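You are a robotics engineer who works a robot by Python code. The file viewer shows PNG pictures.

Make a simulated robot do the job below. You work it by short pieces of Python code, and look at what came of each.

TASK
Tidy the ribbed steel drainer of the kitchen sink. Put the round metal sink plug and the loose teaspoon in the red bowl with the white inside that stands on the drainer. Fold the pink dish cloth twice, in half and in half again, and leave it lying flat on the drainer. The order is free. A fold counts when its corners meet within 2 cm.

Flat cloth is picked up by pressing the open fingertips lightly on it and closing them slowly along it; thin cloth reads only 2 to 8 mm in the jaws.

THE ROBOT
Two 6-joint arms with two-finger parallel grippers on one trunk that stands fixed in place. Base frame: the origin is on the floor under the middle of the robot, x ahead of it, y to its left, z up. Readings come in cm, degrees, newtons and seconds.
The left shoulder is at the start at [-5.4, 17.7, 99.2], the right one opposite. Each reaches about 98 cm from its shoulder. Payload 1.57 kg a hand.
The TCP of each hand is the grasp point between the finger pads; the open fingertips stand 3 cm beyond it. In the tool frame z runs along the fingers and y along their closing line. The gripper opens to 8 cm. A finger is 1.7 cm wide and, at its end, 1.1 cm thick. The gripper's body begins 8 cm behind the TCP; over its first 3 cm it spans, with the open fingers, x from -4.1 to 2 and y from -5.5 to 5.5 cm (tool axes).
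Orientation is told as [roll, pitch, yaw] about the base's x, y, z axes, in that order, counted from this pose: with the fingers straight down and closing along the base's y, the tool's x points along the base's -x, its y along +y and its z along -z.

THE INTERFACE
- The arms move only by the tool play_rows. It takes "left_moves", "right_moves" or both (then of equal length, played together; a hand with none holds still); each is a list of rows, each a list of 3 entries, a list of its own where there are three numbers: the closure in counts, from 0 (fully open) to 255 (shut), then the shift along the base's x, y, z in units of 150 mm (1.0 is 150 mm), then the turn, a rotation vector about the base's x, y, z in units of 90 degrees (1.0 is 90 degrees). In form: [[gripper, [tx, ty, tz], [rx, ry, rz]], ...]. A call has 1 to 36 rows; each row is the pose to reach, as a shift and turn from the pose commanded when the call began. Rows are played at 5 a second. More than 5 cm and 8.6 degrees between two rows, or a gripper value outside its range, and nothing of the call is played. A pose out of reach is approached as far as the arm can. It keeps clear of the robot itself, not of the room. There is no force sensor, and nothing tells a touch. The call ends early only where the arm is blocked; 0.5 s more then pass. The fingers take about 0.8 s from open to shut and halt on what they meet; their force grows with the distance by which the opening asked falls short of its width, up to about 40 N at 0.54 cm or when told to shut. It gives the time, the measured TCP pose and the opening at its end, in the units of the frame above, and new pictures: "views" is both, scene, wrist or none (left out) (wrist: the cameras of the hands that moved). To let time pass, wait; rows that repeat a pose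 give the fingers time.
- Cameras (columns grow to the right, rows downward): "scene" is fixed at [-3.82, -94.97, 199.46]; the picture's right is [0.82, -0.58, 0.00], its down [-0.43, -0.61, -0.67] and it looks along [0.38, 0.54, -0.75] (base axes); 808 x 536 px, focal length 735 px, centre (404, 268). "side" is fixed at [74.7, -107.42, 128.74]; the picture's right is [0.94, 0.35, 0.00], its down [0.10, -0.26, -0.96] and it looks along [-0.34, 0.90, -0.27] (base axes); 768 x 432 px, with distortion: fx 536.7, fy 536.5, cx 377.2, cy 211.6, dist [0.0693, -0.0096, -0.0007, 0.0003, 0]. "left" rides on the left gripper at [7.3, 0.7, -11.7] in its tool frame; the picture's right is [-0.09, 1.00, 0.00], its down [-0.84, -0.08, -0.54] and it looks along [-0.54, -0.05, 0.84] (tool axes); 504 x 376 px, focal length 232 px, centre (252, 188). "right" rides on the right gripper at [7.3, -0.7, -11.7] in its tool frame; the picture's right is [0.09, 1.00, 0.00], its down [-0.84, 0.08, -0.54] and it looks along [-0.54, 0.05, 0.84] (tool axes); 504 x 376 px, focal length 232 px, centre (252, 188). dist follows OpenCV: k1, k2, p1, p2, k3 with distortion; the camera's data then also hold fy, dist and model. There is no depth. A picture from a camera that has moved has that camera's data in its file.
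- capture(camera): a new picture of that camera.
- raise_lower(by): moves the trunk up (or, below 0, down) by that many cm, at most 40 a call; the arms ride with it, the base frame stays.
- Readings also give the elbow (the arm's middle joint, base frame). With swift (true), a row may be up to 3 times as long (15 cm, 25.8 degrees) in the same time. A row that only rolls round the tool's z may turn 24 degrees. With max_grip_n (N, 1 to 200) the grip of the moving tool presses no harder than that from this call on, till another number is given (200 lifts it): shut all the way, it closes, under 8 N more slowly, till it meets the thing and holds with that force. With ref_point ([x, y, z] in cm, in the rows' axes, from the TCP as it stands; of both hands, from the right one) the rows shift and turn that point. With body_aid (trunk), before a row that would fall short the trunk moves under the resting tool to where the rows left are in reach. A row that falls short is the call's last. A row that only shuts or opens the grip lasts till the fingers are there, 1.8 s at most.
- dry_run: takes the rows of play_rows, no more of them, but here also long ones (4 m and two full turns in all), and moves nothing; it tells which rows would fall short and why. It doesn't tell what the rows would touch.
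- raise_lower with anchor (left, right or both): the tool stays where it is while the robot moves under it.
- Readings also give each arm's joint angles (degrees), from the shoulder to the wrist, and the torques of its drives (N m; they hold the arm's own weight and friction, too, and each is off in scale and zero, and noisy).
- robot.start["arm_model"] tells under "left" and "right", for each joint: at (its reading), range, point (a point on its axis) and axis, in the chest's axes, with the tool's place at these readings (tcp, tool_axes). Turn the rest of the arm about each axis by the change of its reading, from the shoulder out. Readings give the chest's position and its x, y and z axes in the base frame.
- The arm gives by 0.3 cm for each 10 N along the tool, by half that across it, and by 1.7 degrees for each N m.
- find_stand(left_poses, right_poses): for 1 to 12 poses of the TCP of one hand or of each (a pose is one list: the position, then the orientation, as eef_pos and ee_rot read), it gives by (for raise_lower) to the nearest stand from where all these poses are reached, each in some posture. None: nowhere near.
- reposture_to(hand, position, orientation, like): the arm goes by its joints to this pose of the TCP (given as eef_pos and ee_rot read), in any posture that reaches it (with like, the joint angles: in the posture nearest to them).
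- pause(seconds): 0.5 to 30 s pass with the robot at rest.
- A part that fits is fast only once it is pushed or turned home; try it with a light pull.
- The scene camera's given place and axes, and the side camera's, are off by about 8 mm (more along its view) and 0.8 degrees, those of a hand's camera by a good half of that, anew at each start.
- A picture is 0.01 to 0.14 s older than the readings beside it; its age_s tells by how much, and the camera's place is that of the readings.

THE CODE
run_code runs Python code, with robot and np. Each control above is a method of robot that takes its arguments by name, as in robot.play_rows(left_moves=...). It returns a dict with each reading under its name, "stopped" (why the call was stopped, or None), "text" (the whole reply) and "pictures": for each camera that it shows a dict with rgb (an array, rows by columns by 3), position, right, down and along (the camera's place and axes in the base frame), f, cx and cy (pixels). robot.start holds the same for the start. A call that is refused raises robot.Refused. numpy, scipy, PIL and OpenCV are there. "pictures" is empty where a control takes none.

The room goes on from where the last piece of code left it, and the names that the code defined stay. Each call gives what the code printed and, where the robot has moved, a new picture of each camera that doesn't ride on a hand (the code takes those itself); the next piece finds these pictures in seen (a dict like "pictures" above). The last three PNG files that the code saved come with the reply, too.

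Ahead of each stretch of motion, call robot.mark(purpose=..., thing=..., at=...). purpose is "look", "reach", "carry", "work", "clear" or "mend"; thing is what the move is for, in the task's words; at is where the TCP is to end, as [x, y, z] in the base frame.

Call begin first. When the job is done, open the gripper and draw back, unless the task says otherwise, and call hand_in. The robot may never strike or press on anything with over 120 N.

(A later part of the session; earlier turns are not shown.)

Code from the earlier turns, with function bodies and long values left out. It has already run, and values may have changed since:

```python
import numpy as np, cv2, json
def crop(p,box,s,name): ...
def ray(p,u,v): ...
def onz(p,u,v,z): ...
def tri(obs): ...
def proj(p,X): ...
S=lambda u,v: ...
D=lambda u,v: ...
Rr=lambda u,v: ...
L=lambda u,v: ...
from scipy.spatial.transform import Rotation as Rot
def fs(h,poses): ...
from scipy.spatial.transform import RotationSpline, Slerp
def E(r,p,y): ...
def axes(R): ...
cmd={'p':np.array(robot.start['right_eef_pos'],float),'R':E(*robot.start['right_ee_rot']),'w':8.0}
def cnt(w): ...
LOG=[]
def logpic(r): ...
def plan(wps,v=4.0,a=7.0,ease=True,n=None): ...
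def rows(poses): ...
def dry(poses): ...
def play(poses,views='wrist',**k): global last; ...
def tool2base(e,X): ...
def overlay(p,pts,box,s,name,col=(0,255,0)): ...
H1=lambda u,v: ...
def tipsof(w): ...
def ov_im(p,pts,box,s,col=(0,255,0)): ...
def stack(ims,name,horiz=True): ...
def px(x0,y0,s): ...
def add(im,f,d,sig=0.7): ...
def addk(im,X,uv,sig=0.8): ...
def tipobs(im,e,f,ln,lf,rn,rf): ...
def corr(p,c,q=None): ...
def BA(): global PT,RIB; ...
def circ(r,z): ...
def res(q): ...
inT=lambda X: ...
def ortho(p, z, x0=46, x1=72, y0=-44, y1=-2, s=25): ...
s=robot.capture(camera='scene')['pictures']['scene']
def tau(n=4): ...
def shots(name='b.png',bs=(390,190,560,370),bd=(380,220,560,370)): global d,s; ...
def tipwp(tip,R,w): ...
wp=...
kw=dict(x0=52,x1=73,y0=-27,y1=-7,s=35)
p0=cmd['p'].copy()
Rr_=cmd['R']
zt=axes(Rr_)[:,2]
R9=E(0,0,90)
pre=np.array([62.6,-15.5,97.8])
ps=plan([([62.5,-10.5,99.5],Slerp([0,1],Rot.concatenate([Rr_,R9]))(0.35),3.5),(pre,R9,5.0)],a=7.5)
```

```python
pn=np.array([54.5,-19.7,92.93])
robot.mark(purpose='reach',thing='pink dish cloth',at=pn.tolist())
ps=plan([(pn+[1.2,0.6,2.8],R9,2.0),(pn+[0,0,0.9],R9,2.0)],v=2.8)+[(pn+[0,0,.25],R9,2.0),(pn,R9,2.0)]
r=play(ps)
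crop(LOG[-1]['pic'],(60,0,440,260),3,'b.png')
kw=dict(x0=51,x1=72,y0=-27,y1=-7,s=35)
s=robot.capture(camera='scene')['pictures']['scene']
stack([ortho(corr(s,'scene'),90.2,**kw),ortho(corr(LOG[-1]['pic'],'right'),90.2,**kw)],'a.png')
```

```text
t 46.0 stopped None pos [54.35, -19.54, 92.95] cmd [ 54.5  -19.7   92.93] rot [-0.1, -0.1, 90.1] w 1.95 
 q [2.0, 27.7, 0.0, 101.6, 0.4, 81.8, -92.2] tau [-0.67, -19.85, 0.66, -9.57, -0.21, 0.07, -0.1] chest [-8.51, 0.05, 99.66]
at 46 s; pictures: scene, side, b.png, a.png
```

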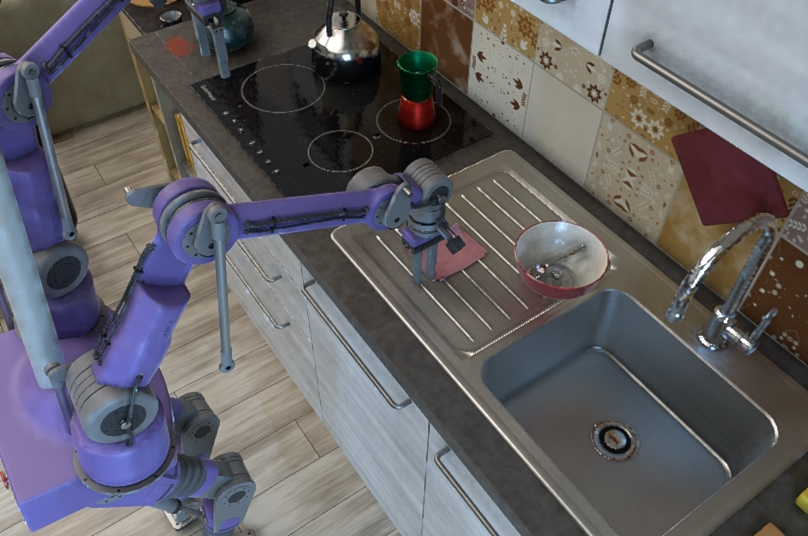

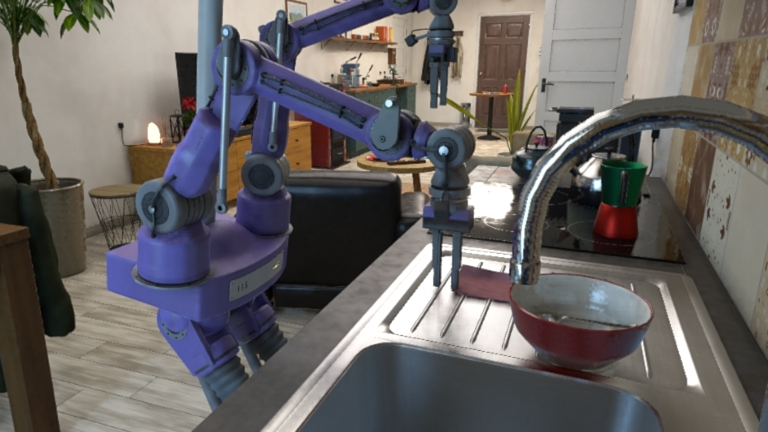

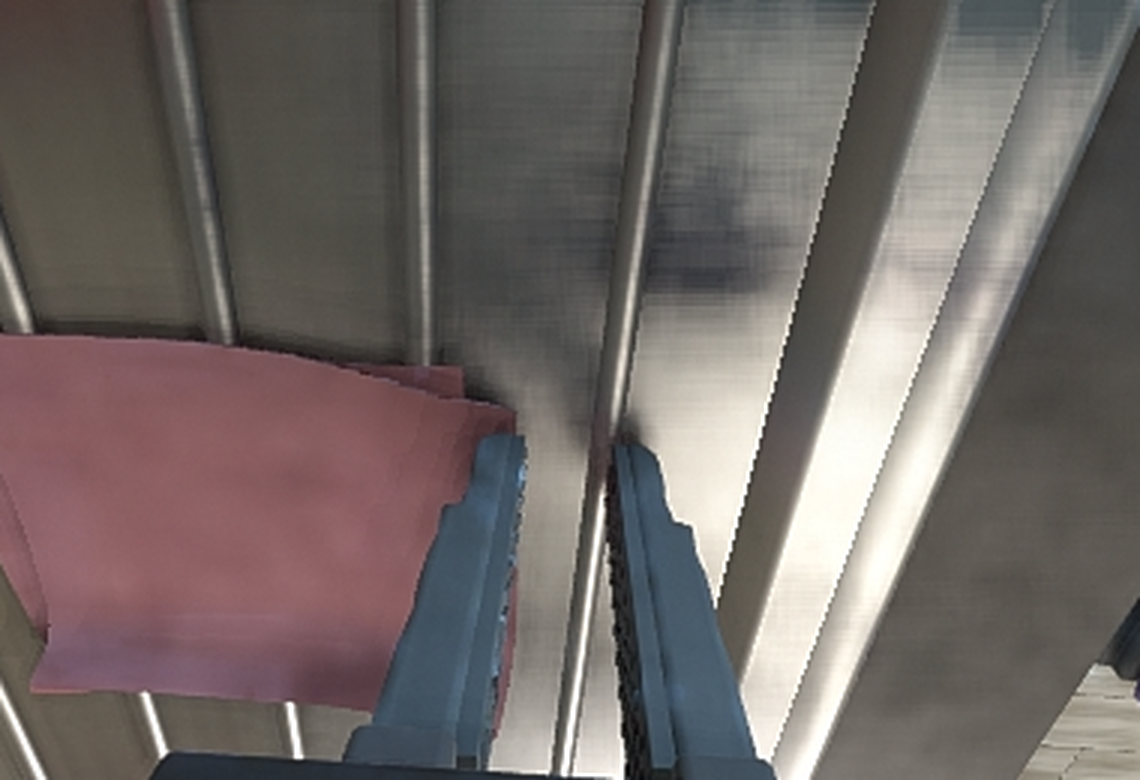

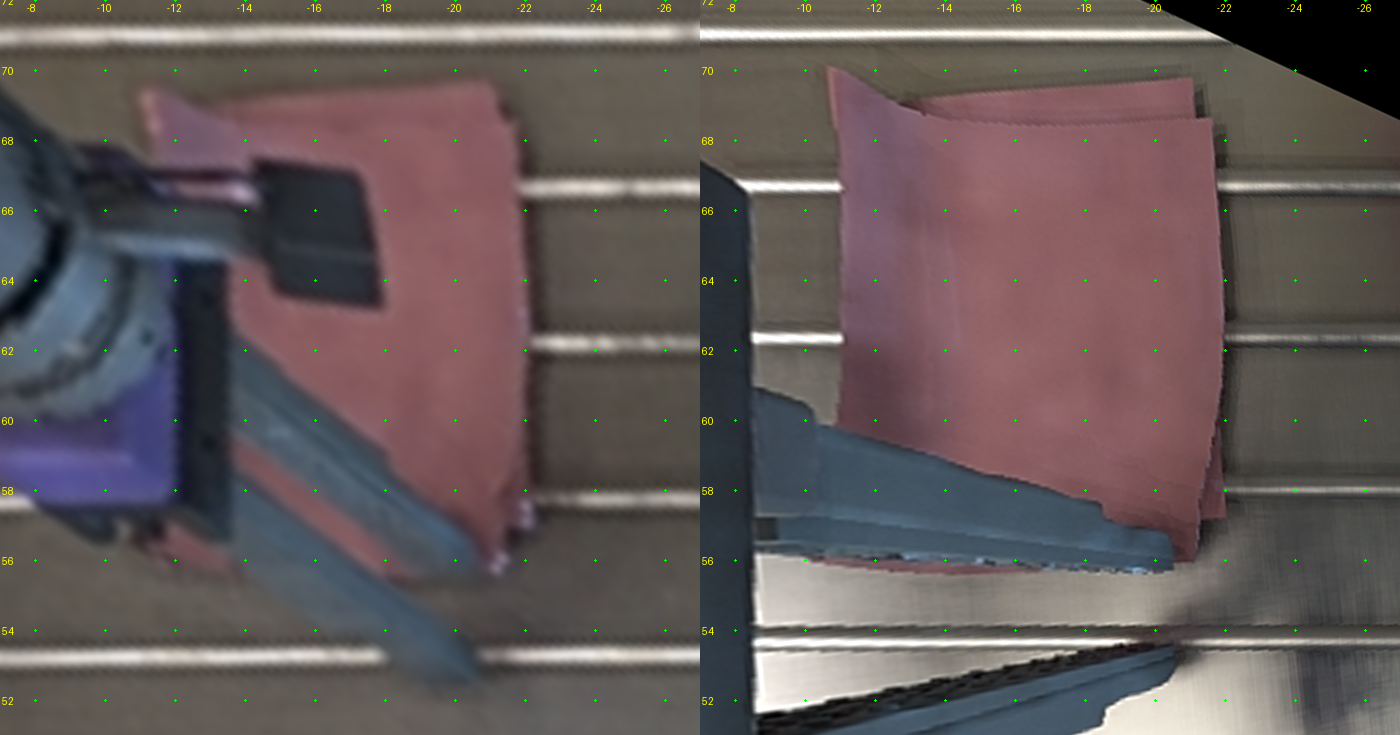

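```python
piv=np.array([63.8,-11.0,0])
def swing(a):
    Rz=E(0,0,a); p=piv+Rz.apply(pn-piv); return (p,Rz*R9,2.0)
ps=[swing(a) for a in (1,2.5,4,5.5,6.6,7.0)]
robot.mark(purpose='work',thing='pink dish cloth',at=ps[-1][0].round(1).tolist())
r=play(ps)
crop(LOG[-1]['pic'],(20,40,400,300),3,'b.png')
s=robot.capture(camera='scene')['pictures']['scene']
stack([ortho(corr(s,'scene'),90.2,**kw),ortho(corr(LOG[-1]['pic'],'right'),90.2,**kw)],'a.png')
```

```text
t 47.5 stopped None pos [55.51, -20.74, 93.06] cmd [ 55.63 -20.77  92.93] rot [-0.3, -0.2, 96.8] w 1.96 
 q [3.2, 29.5, 0.0, 100.3, 0.7, 81.7, -100.1] tau [-0.47, -20.86, 0.45, -10.5, -0.17, -0.04, -0.15] chest [-8.49, 0.04, 99.65]
at 48 s; pictures: scene, side, b.png, a.png
```

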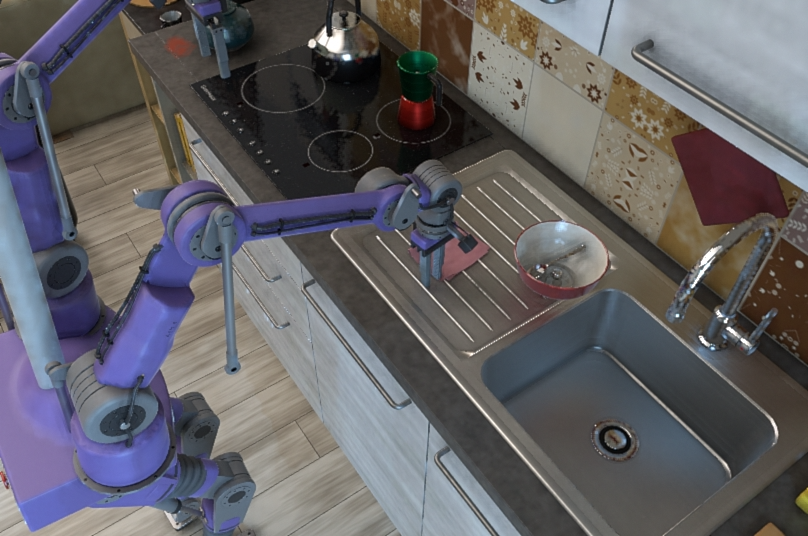

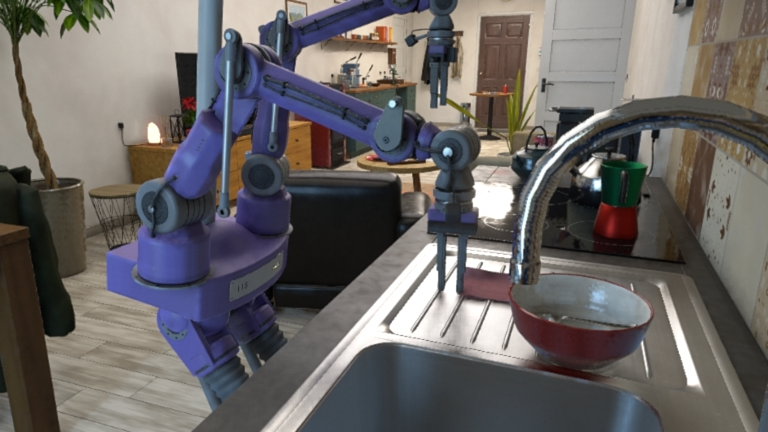

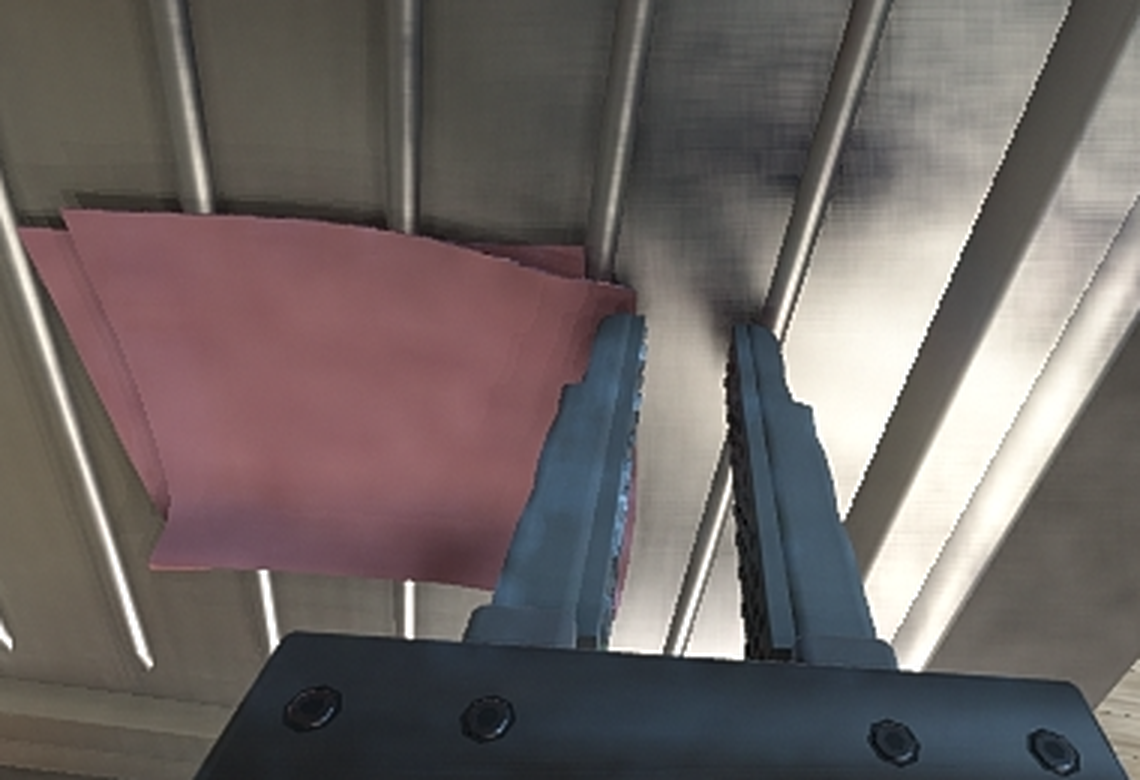

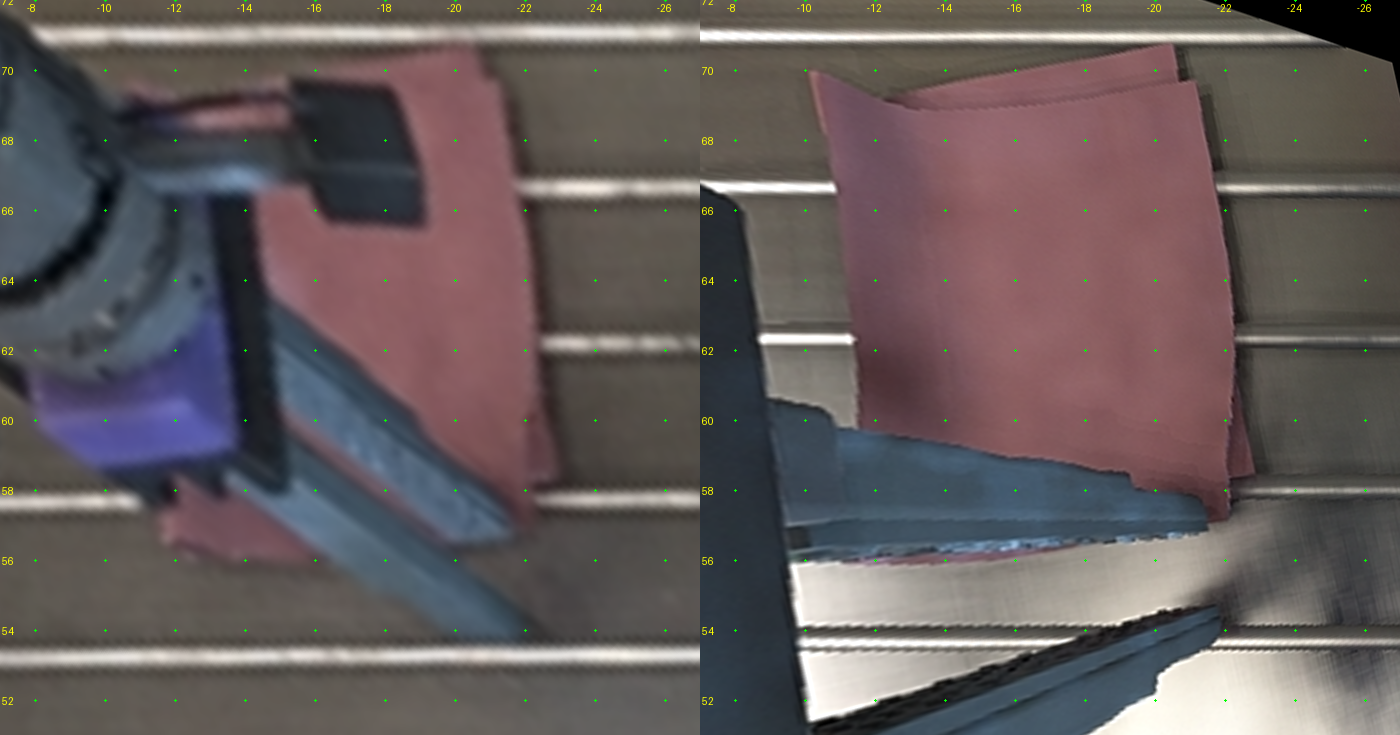

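```python
R2=E(0,0,94.8); p2=np.array([63.0,-15.35,93.3])
robot.mark(purpose='reach',thing='pink dish cloth',at=p2.tolist())
c0=cmd['p'].copy()
ps=plan([(c0+[0.3,0.2,1.8],cmd['R'],2.4),(p2+[-1.5,-1,2.2],R2,5.0),(p2+[0,0,0.9],R2,5.0)],v=2.6)+[(p2+[0,0,.25],R2,5.0),(p2,R2,5.0)]
dry(ps); r=play(ps)
crop(LOG[-1]['pic'],(100,40,400,240),4,'b.png')
kw=dict(x0=53,x1=74,y0=-27,y1=-7,s=35)
s=robot.capture(camera='scene')['pictures']['scene']
stack([ortho(corr(s,'scene'),90.2,**kw),ortho(corr(LOG[-1]['pic'],'right'),90.2,**kw)],'a.png')
```

```text
9 rows; dry: every row is in reach
t 49.6 stopped None pos [62.89, -15.18, 93.24] cmd [ 63.   -15.35  93.3 ] rot [-0.1, -0.3, 94.9] w 4.96 
 q [-2.0, 43.7, 0.0, 88.6, -0.1, 81.8, -92.8] tau [-1.36, -23.49, 0.47, -11.02, -0.17, -0.04, -0.08] chest [-8.49, 0.04, 99.66]
at 50 s; pictures: scene, side, b.png, a.png
```

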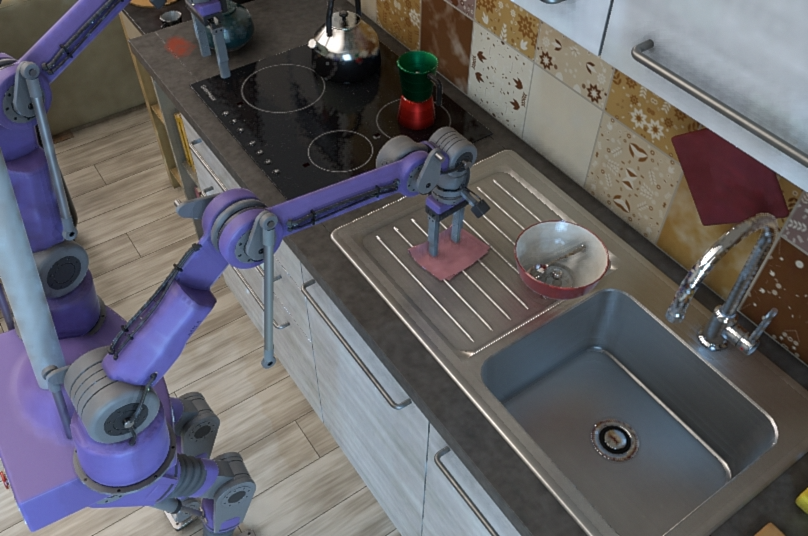

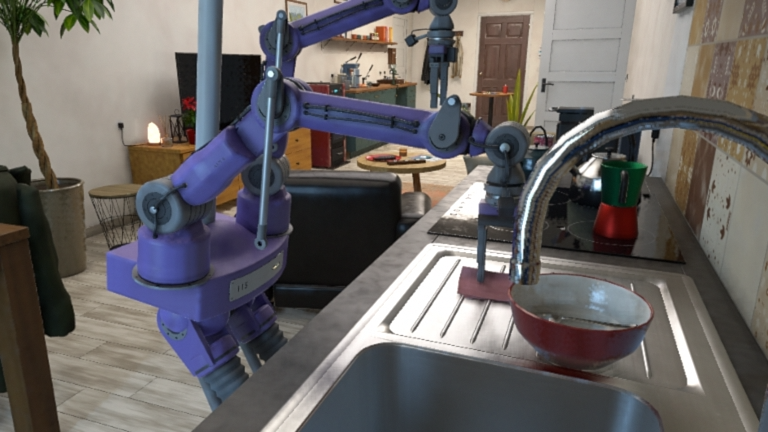

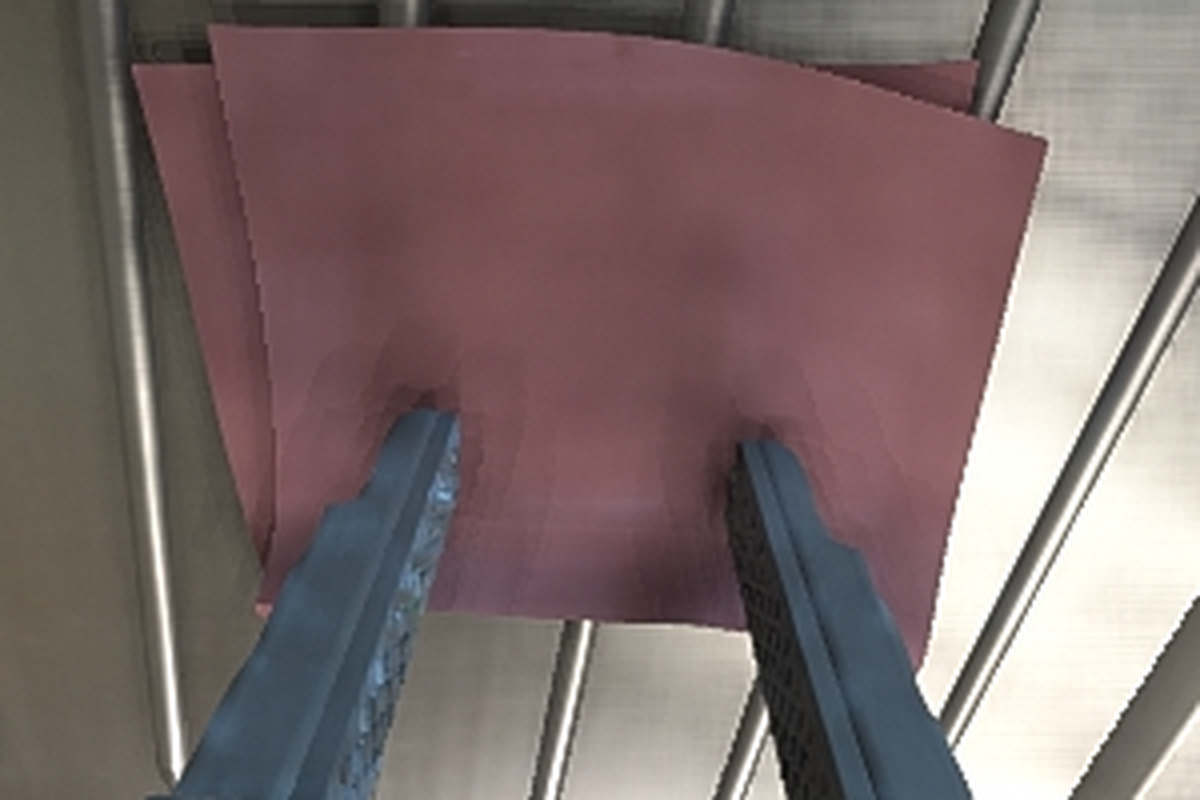

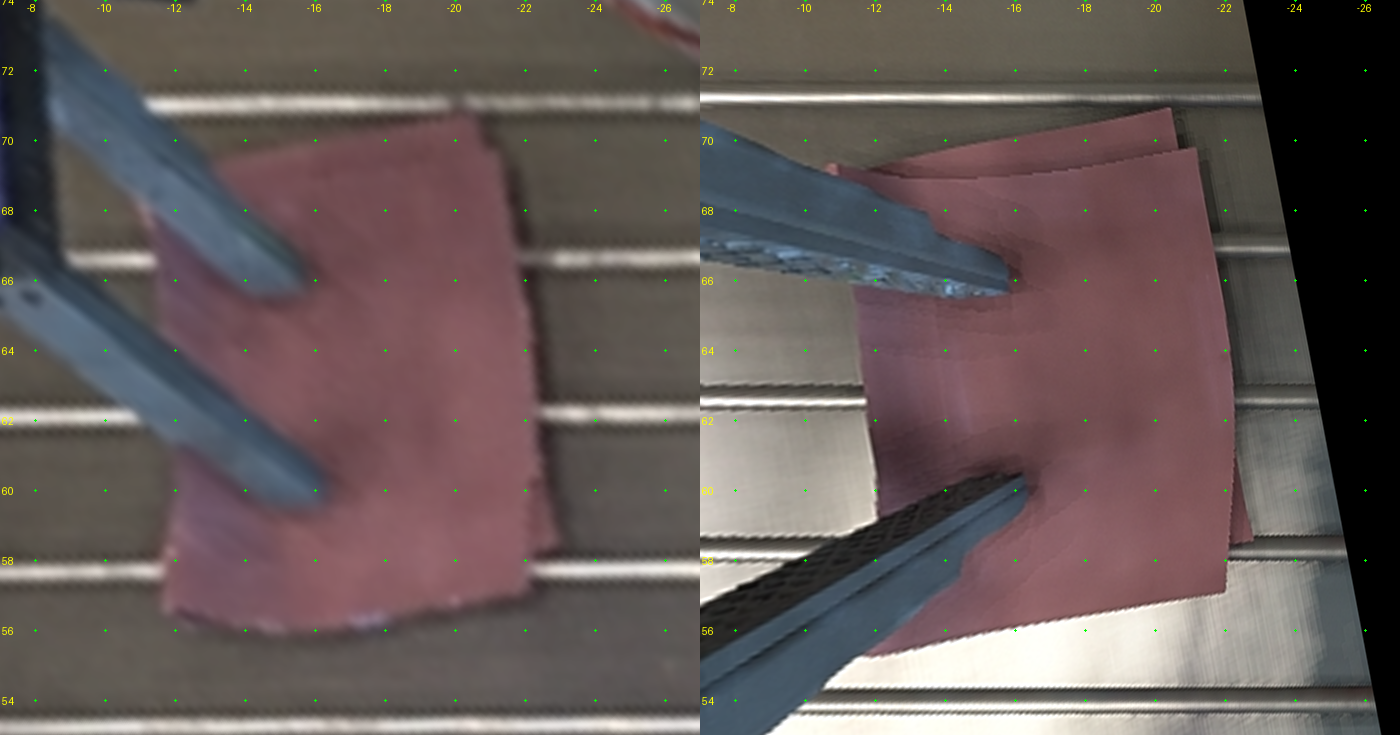

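```python
piv=np.array([62.6,-11.4,0])
def swing(a):
    Rz=E(0,0,a); p=piv+Rz.apply(p2-piv); return (p,Rz*R2,5.0)
ps=[swing(a) for a in (1.2,3,4.8,6.3,7.0)]
robot.mark(purpose='work',thing='pink dish cloth',at=ps[-1][0].round(1).tolist())
r=play(ps)
crop(LOG[-1]['pic'],(100,30,400,230),4,'b.png')
s=robot.capture(camera='scene')['pictures']['scene']
stack([ortho(corr(s,'scene'),90.2,**kw),ortho(corr(LOG[-1]['pic'],'right'),90.2,**kw)],'a.png')
```

```text
t 50.8 stopped None pos [63.39, -15.39, 93.22] cmd [ 63.48 -15.27  93.3 ] rot [0.0, -0.1, 102.0] w 4.96 
 q [-2.0, 44.9, 0.0, 87.6, -0.1, 81.9, -99.9] tau [-1.39, -24.3, 0.51, -11.06, -0.22, 0.01, -0.11] chest [-8.49, 0.04, 99.66]
at 51 s; pictures: scene, side, b.png, a.png
```

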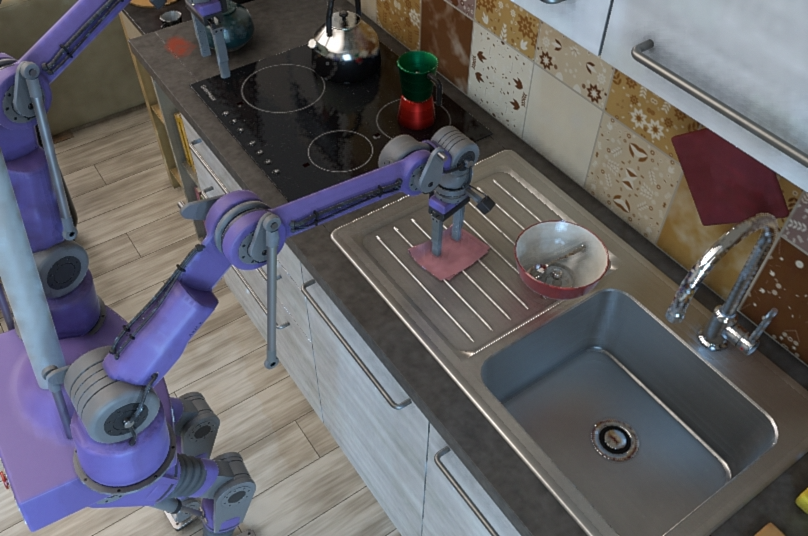

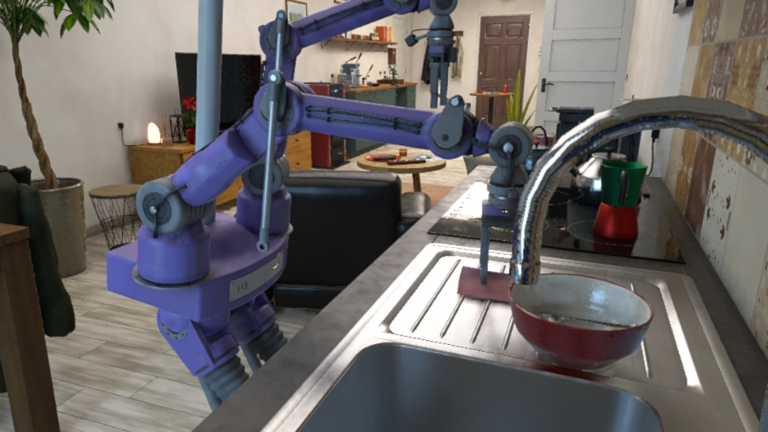

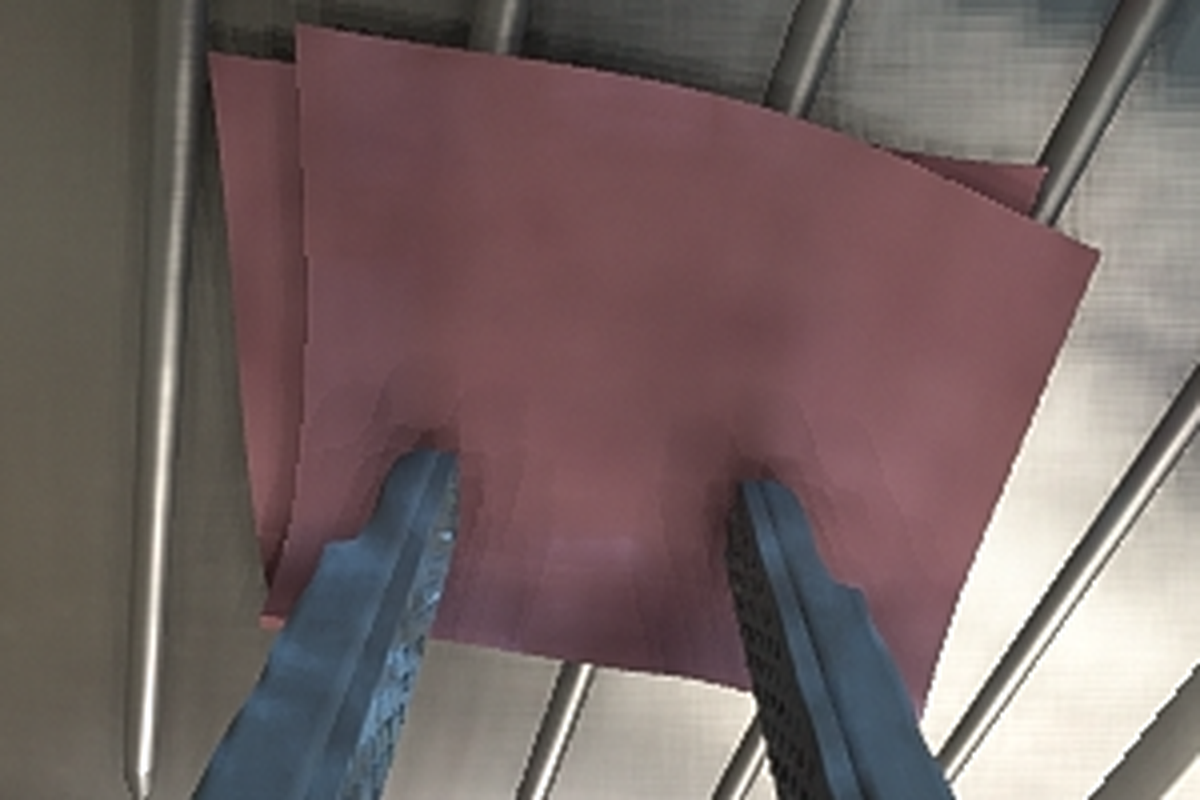

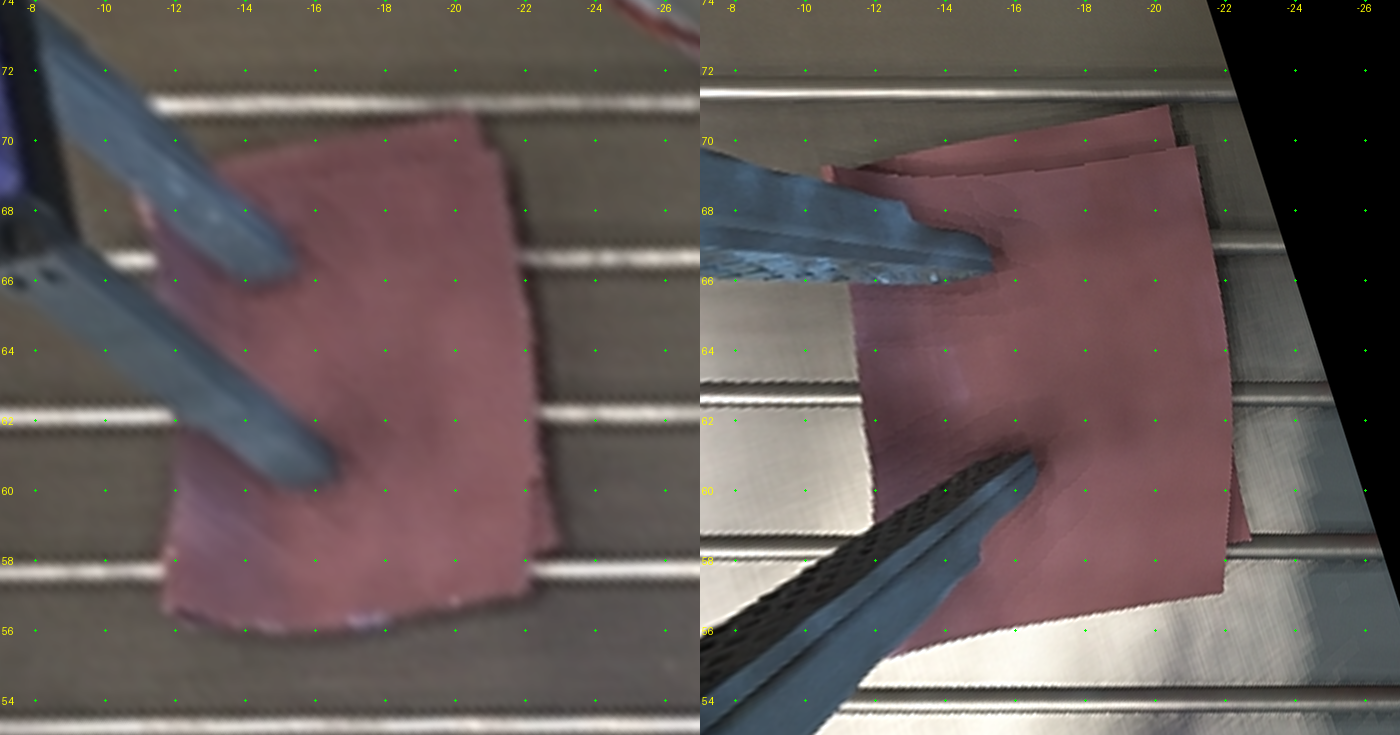

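```python
robot.mark(purpose='mend',thing='pink dish cloth',at=[63.0,-15.35,93.08])
up=np.array([0,0,0.1])
ps=[(swing(4)[0]+up,swing(4)[1],5.0),(swing(0.5)[0]+up,swing(0.5)[1],5.0),(p2,R2,5.0)]
p2=np.array([63.0,-15.35,93.08])
ps+=[(p2,R2,5.0)]
r=play(ps,views='none')
print('elbow torque',r['right_joint torques'][3])
ps=[swing(a) for a in (1.2,3,4.8,6.3,7.0)]
robot.mark(purpose='work',thing='pink dish cloth',at=ps[-1][0].round(1).tolist())
r=play(ps)
crop(LOG[-1]['pic'],(100,30,400,230),4,'b.png')
s=robot.capture(camera='scene')['pictures']['scene']
stack([ortho(corr(s,'scene'),90.2,**kw),ortho(corr(LOG[-1]['pic'],'right'),90.2,**kw)],'a.png')
```

```text
t 51.9 stopped None pos [62.94, -15.37, 93.27] cmd [ 63.   -15.35  93.08] rot [0.0, -0.3, 94.9] w 4.96 
 q [-2.0, 43.9, 0.0, 88.7, -0.1, 81.8, -93.0] tau [-0.97, -23.68, 0.57, -11.09, -0.17, 0.03, -0.15] chest [-8.49, 0.04, 99.65]
elbow torque -11.09
t 53.0 stopped None pos [63.49, -15.25, 93.14] cmd [ 63.48 -15.27  93.08] rot [0.0, -0.2, 101.5] w 4.96 
 q [-2.0, 45.0, 0.0, 87.8, -0.1, 81.9, -99.6] tau [-1.69, -24.39, 0.43, -11.17, -0.2, 0.02, -0.12] chest [-8.49, 0.04, 99.66]
at 53 s; pictures: scene, side, b.png, a.png
```

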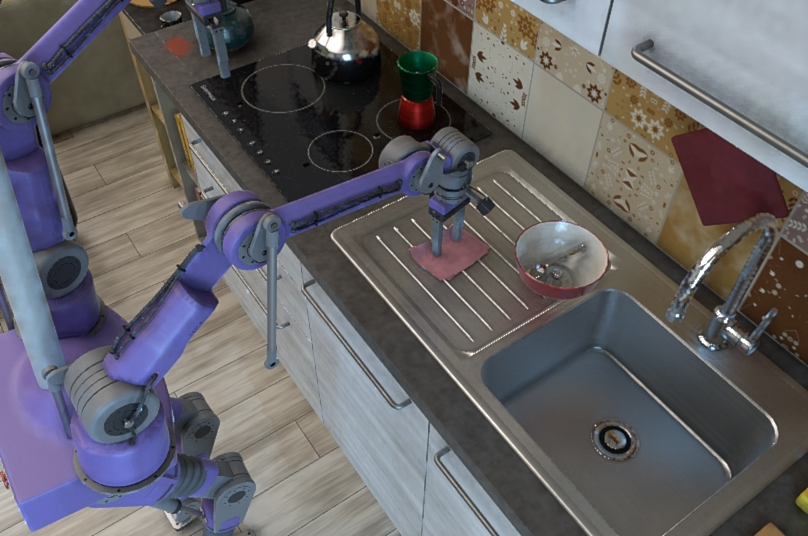

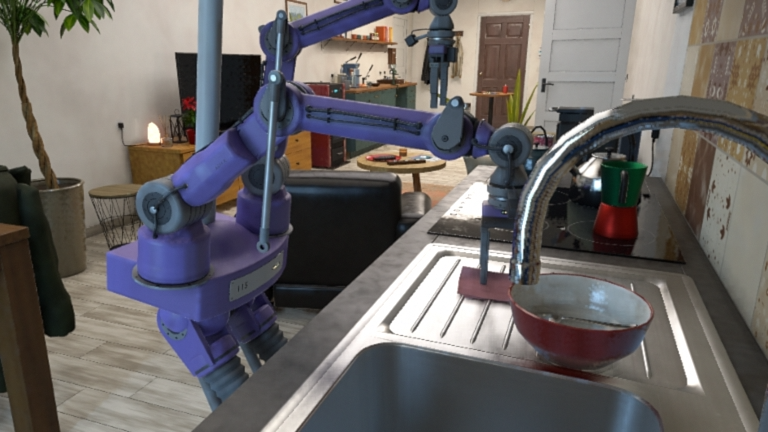

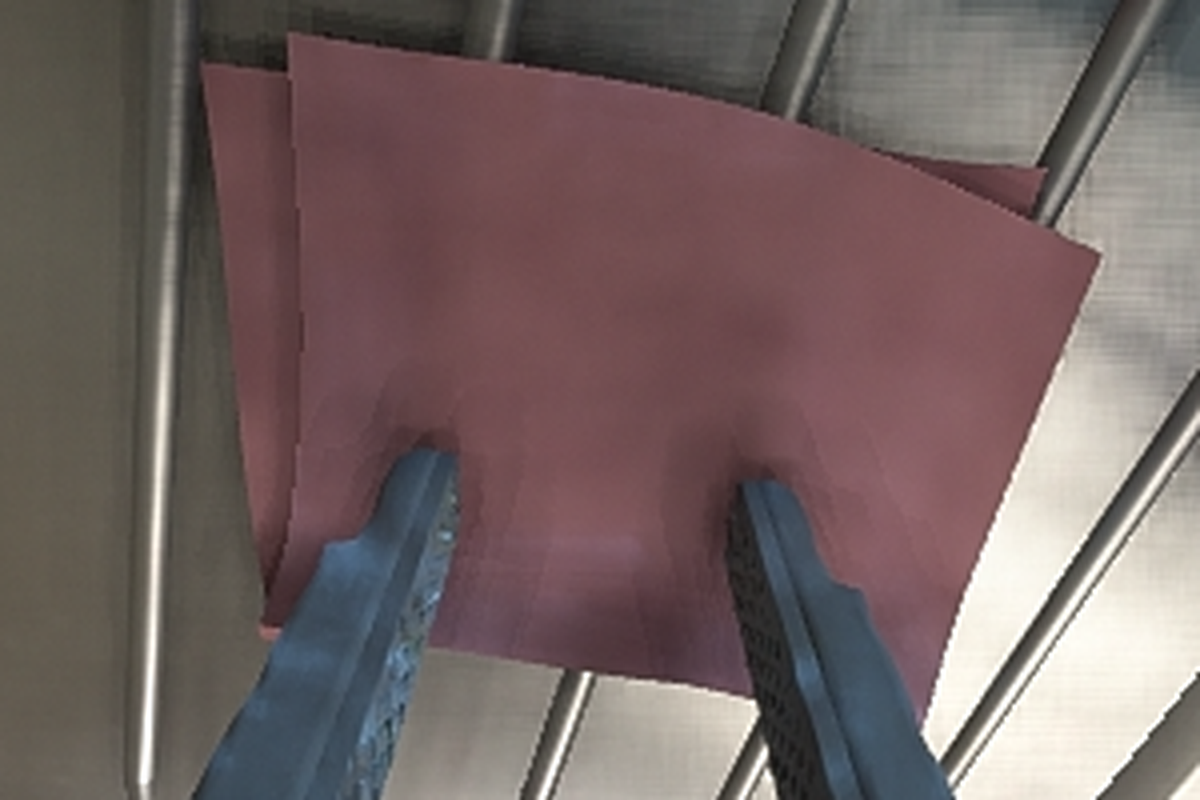

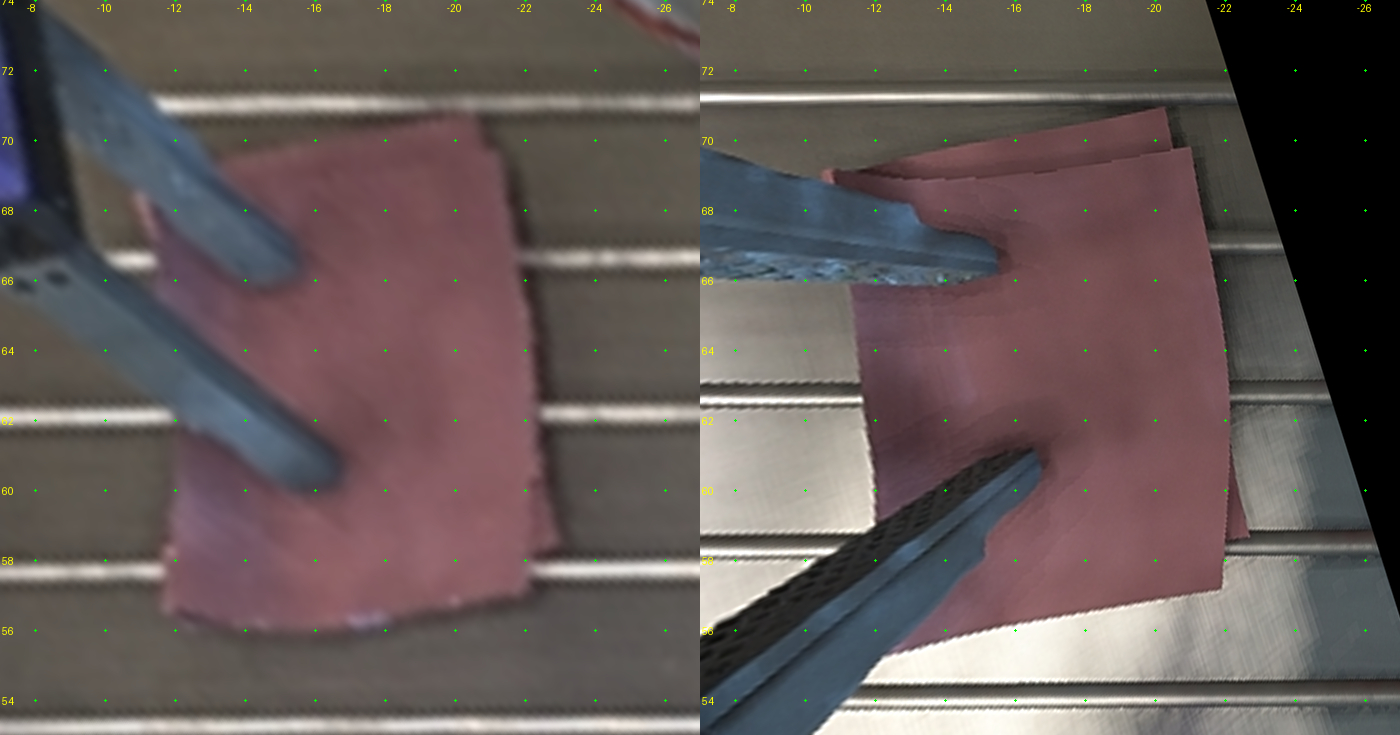

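```python
print(len(LOG),[ (i,l['p'].tolist()) for i,l in enumerate(LOG)][-8:])
ca,cb,cc=[corr(LOG[i]['pic'],'right') for i in (-4,-3,-1)]
fa,fb,fc=px(20,40,3),px(100,40,4),px(100,30,4)
obs={'Tf':((62,209),(208,26),(289,32)),'Bf':((17,228),(132,64),(201,62)),'Bn':((586,247),(979,61),(1048,168))}
for k,(a,b,c) in obs.items(): print(k,tri([(ca,*fa(*a)),(cb,*fb(*b)),(cc,*fc(*c))]))
print('Tn',tri([(cb,*fb(1048,141)),(cc,*fc(1103,255)),(corr(s,'scene'),*proj(corr(s,'scene'),[57.05,-22.15,90.2])[0])]))
# ribs: height at which their lines agree between the two hand views
def riblines(c,z,x):
    xs=np.linspace(x-1.2,x+1.2,97); out=[]
    for y in np.linspace(-9.5,-7,6):
        uv=proj(c,np.c_[xs,np.full(97,y),np.full(97,z)]).astype(np.float32)
        g=cv2.remap(c['rgb'].mean(2).astype(np.float32),uv[None,:,0],uv[None,:,1],cv2.INTER_CUBIC)[0]; out.append(xs[np.argmax(g)])
    return np.median(out).round(2)
for z in (89.3,89.6,89.9,90.2): print(z,[(riblines(ca,z,x),riblines(cb,z,x)) for x in (62.5,71.4)])
crop(LOG[-4]['pic'],(200,110,300,190),10,'a.png'); crop(LOG[-1]['pic'],(170,110,330,210),8,'b.png')
```

```text
21 [(13, [59.87, -27.54, 102.9]), (14, [62.47, -10.83, 93.52]), (15, [62.52, -15.53, 97.7]), (16, [54.35, -19.54, 92.95]), (17, [55.51, -20.74, 93.06]), (18, [62.89, -15.18, 93.24]), (19, [63.39, -15.39, 93.22]), (20, [63.49, -15.25, 93.14])]
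Tf (array([ 69.86, -21.07,  89.97]), [0.0, 0.07, 0.07])
Bf (array([ 71.07, -20.32,  89.84]), [0.0, 0.08, 0.09])
Bn (array([ 58.46, -22.76,  89.83]), [0.03, 0.06, 0.05])
Tn (array([ 57.08, -21.98,  90.08]), [0.05, 0.09, 0.09])
89.3 [(np.float64(62.68), np.float64(62.4)), (np.float64(71.75), np.float64(71.6))]
89.6 [(np.float64(62.54), np.float64(62.45)), (np.float64(71.48), np.float64(71.45))]
89.9 [(np.float64(61.9), np.float64(62.48)), (np.float64(71.2), np.float64(71.32))]
90.2 [(np.float64(61.84), np.float64(62.51)), (np.float64(70.99), np.float64(71.2))]
at 53 s; pictures: a.png, b.png
```

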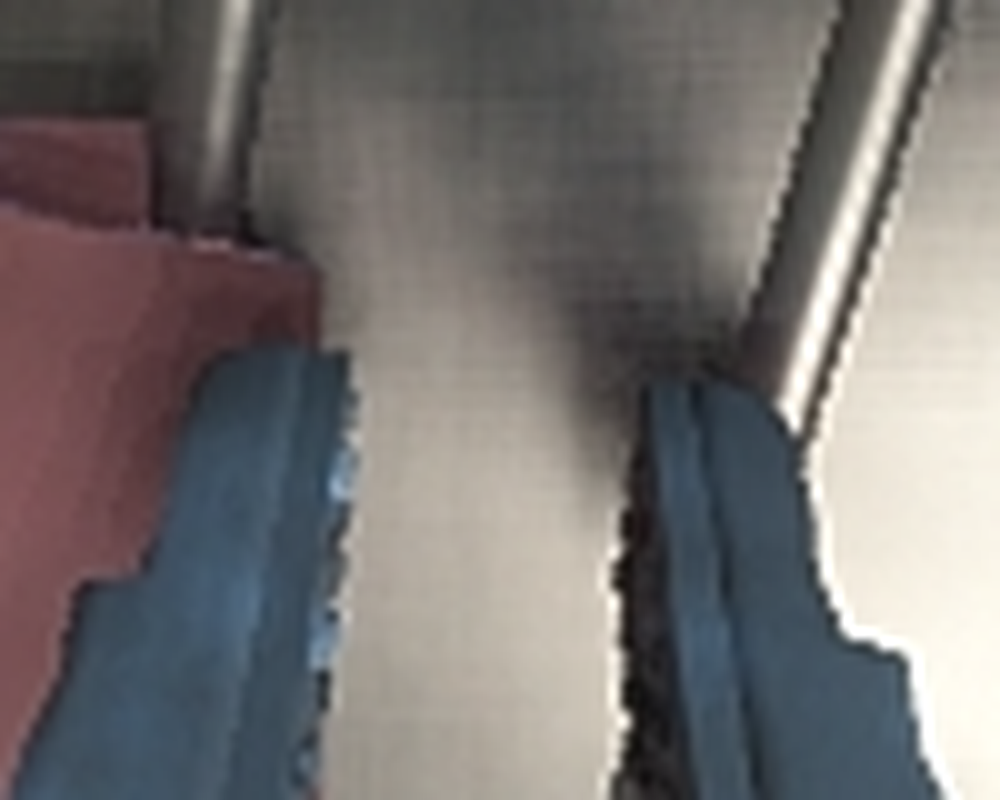

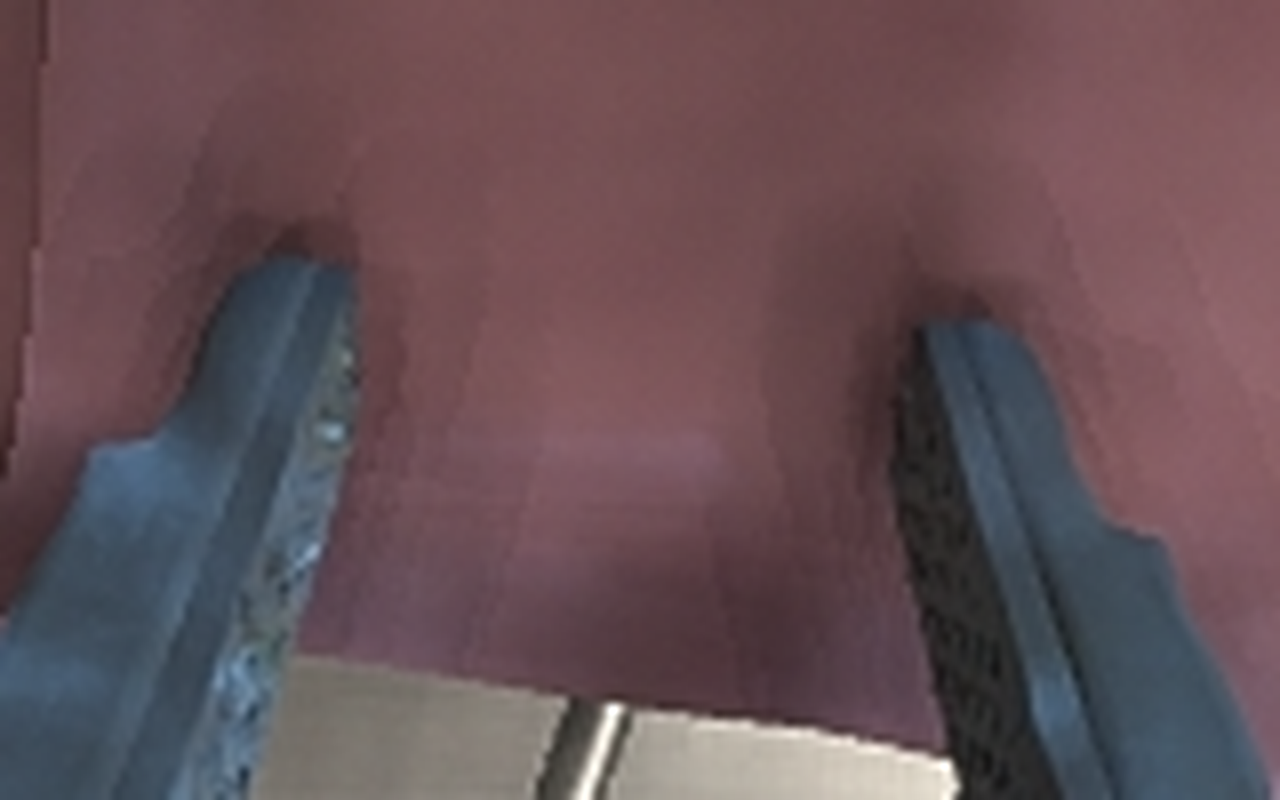

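```python
robot.mark(purpose='mend',thing='pink dish cloth',at=[63.05,-15.35,92.9])
up=np.array([0,0,0.2])
ps=[(swing(4)[0]+up,swing(4)[1],5.0),(swing(0.5)[0]+up,swing(0.5)[1],5.0)]
p2=np.array([63.05,-15.35,92.9])
ps+=[(p2+[0,0,.15],R2,5.0),(p2,R2,5.0),(p2,R2,5.0)]
r=play(ps)
crop(LOG[-1]['pic'],(170,110,330,210),8,'b.png')
```

```text
t 54.1 stopped None pos [62.9, -15.37, 93.04] cmd [ 63.05 -15.35  92.9 ] rot [0.1, -0.2, 94.6] w 4.96 
 q [-1.9, 43.9, 0.0, 89.0, -0.1, 81.9, -92.8] tau [-0.56, -22.8, 0.39, -10.76, -0.28, 0.0, -0.12] chest [-8.51, 0.05, 99.65]
at 54 s; pictures: scene, side, b.png
```

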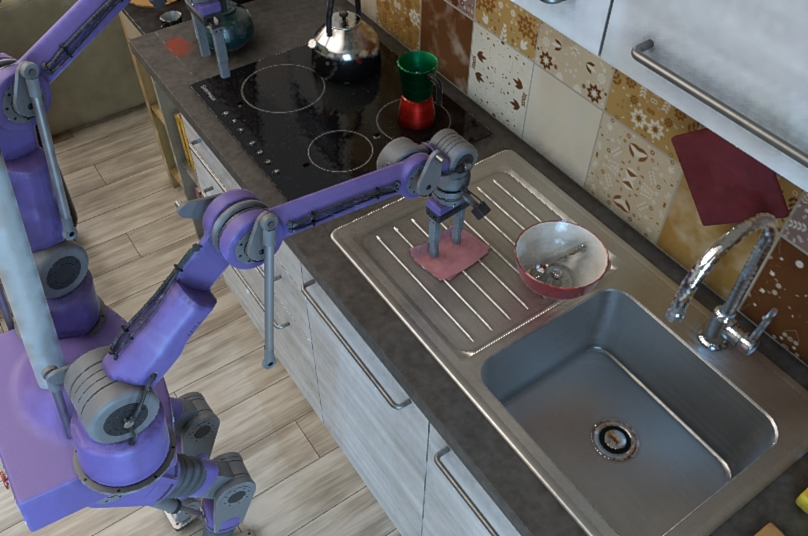

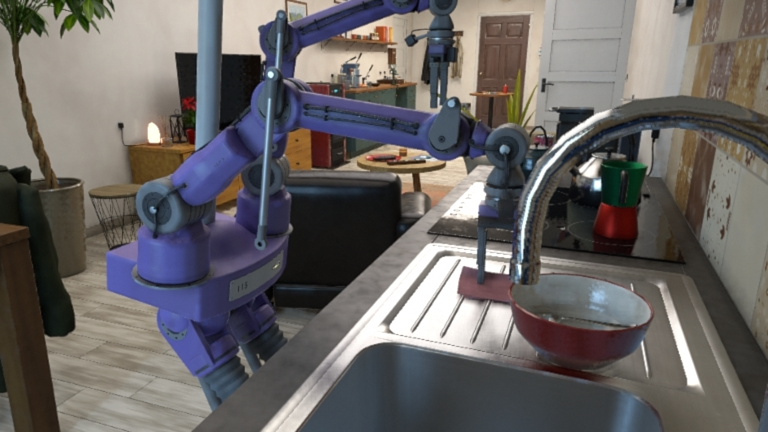

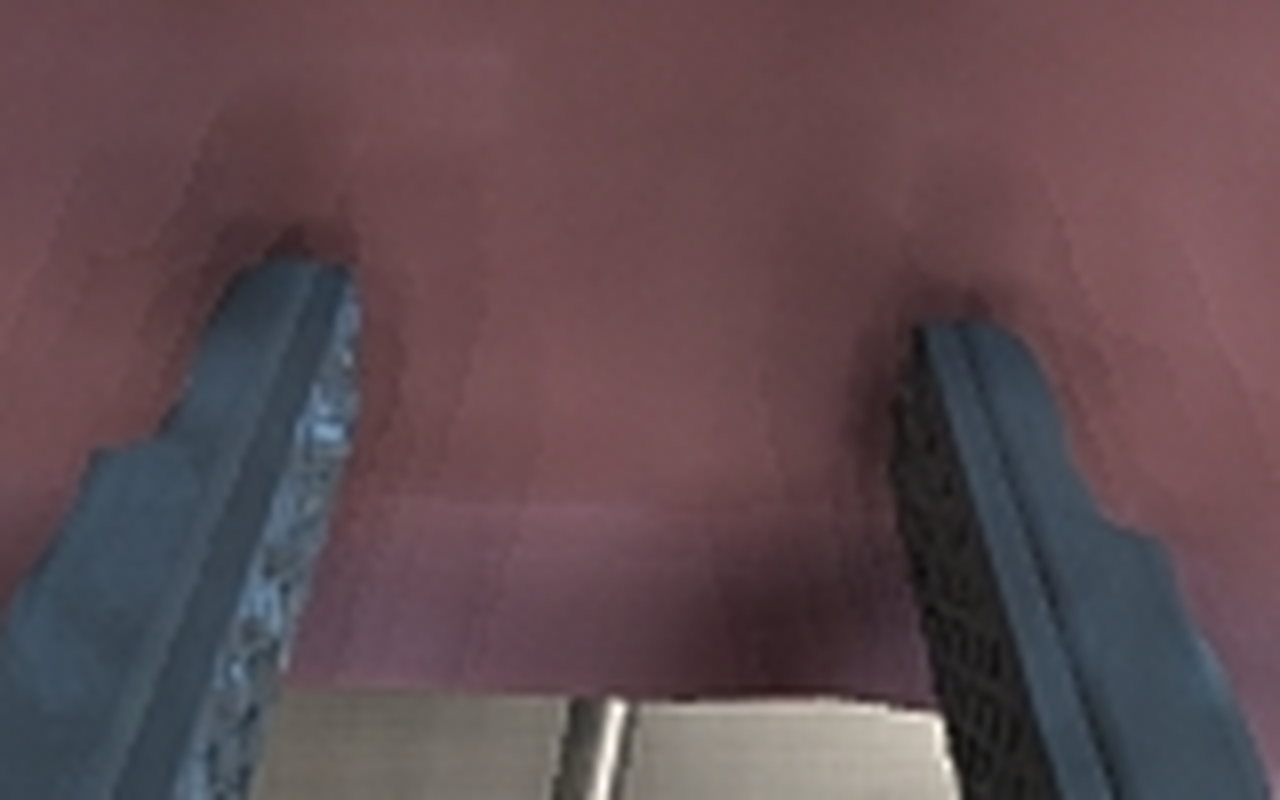

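```python
ps=[swing(a) for a in (1.2,3,4.8,6.3,7.0)]
robot.mark(purpose='work',thing='pink dish cloth',at=ps[-1][0].round(1).tolist())
r=play(ps)
crop(LOG[-1]['pic'],(100,30,400,230),4,'b.png')
s=robot.capture(camera='scene')['pictures']['scene']
stack([ortho(corr(s,'scene'),90.0,**kw),ortho(corr(LOG[-1]['pic'],'right'),90.0,**kw)],'a.png')
```

```text
t 55.3 stopped None pos [63.46, -15.4, 93.09] cmd [ 63.53 -15.27  92.9 ] rot [0.2, -0.1, 101.6] w 4.96 
 q [-2.0, 45.1, 0.0, 87.9, -0.2, 82.0, -99.6] tau [-1.64, -24.24, 0.71, -11.21, -0.16, -0.05, -0.03] chest [-8.51, 0.04, 99.65]
at 55 s; pictures: scene, side, b.png, a.png
```

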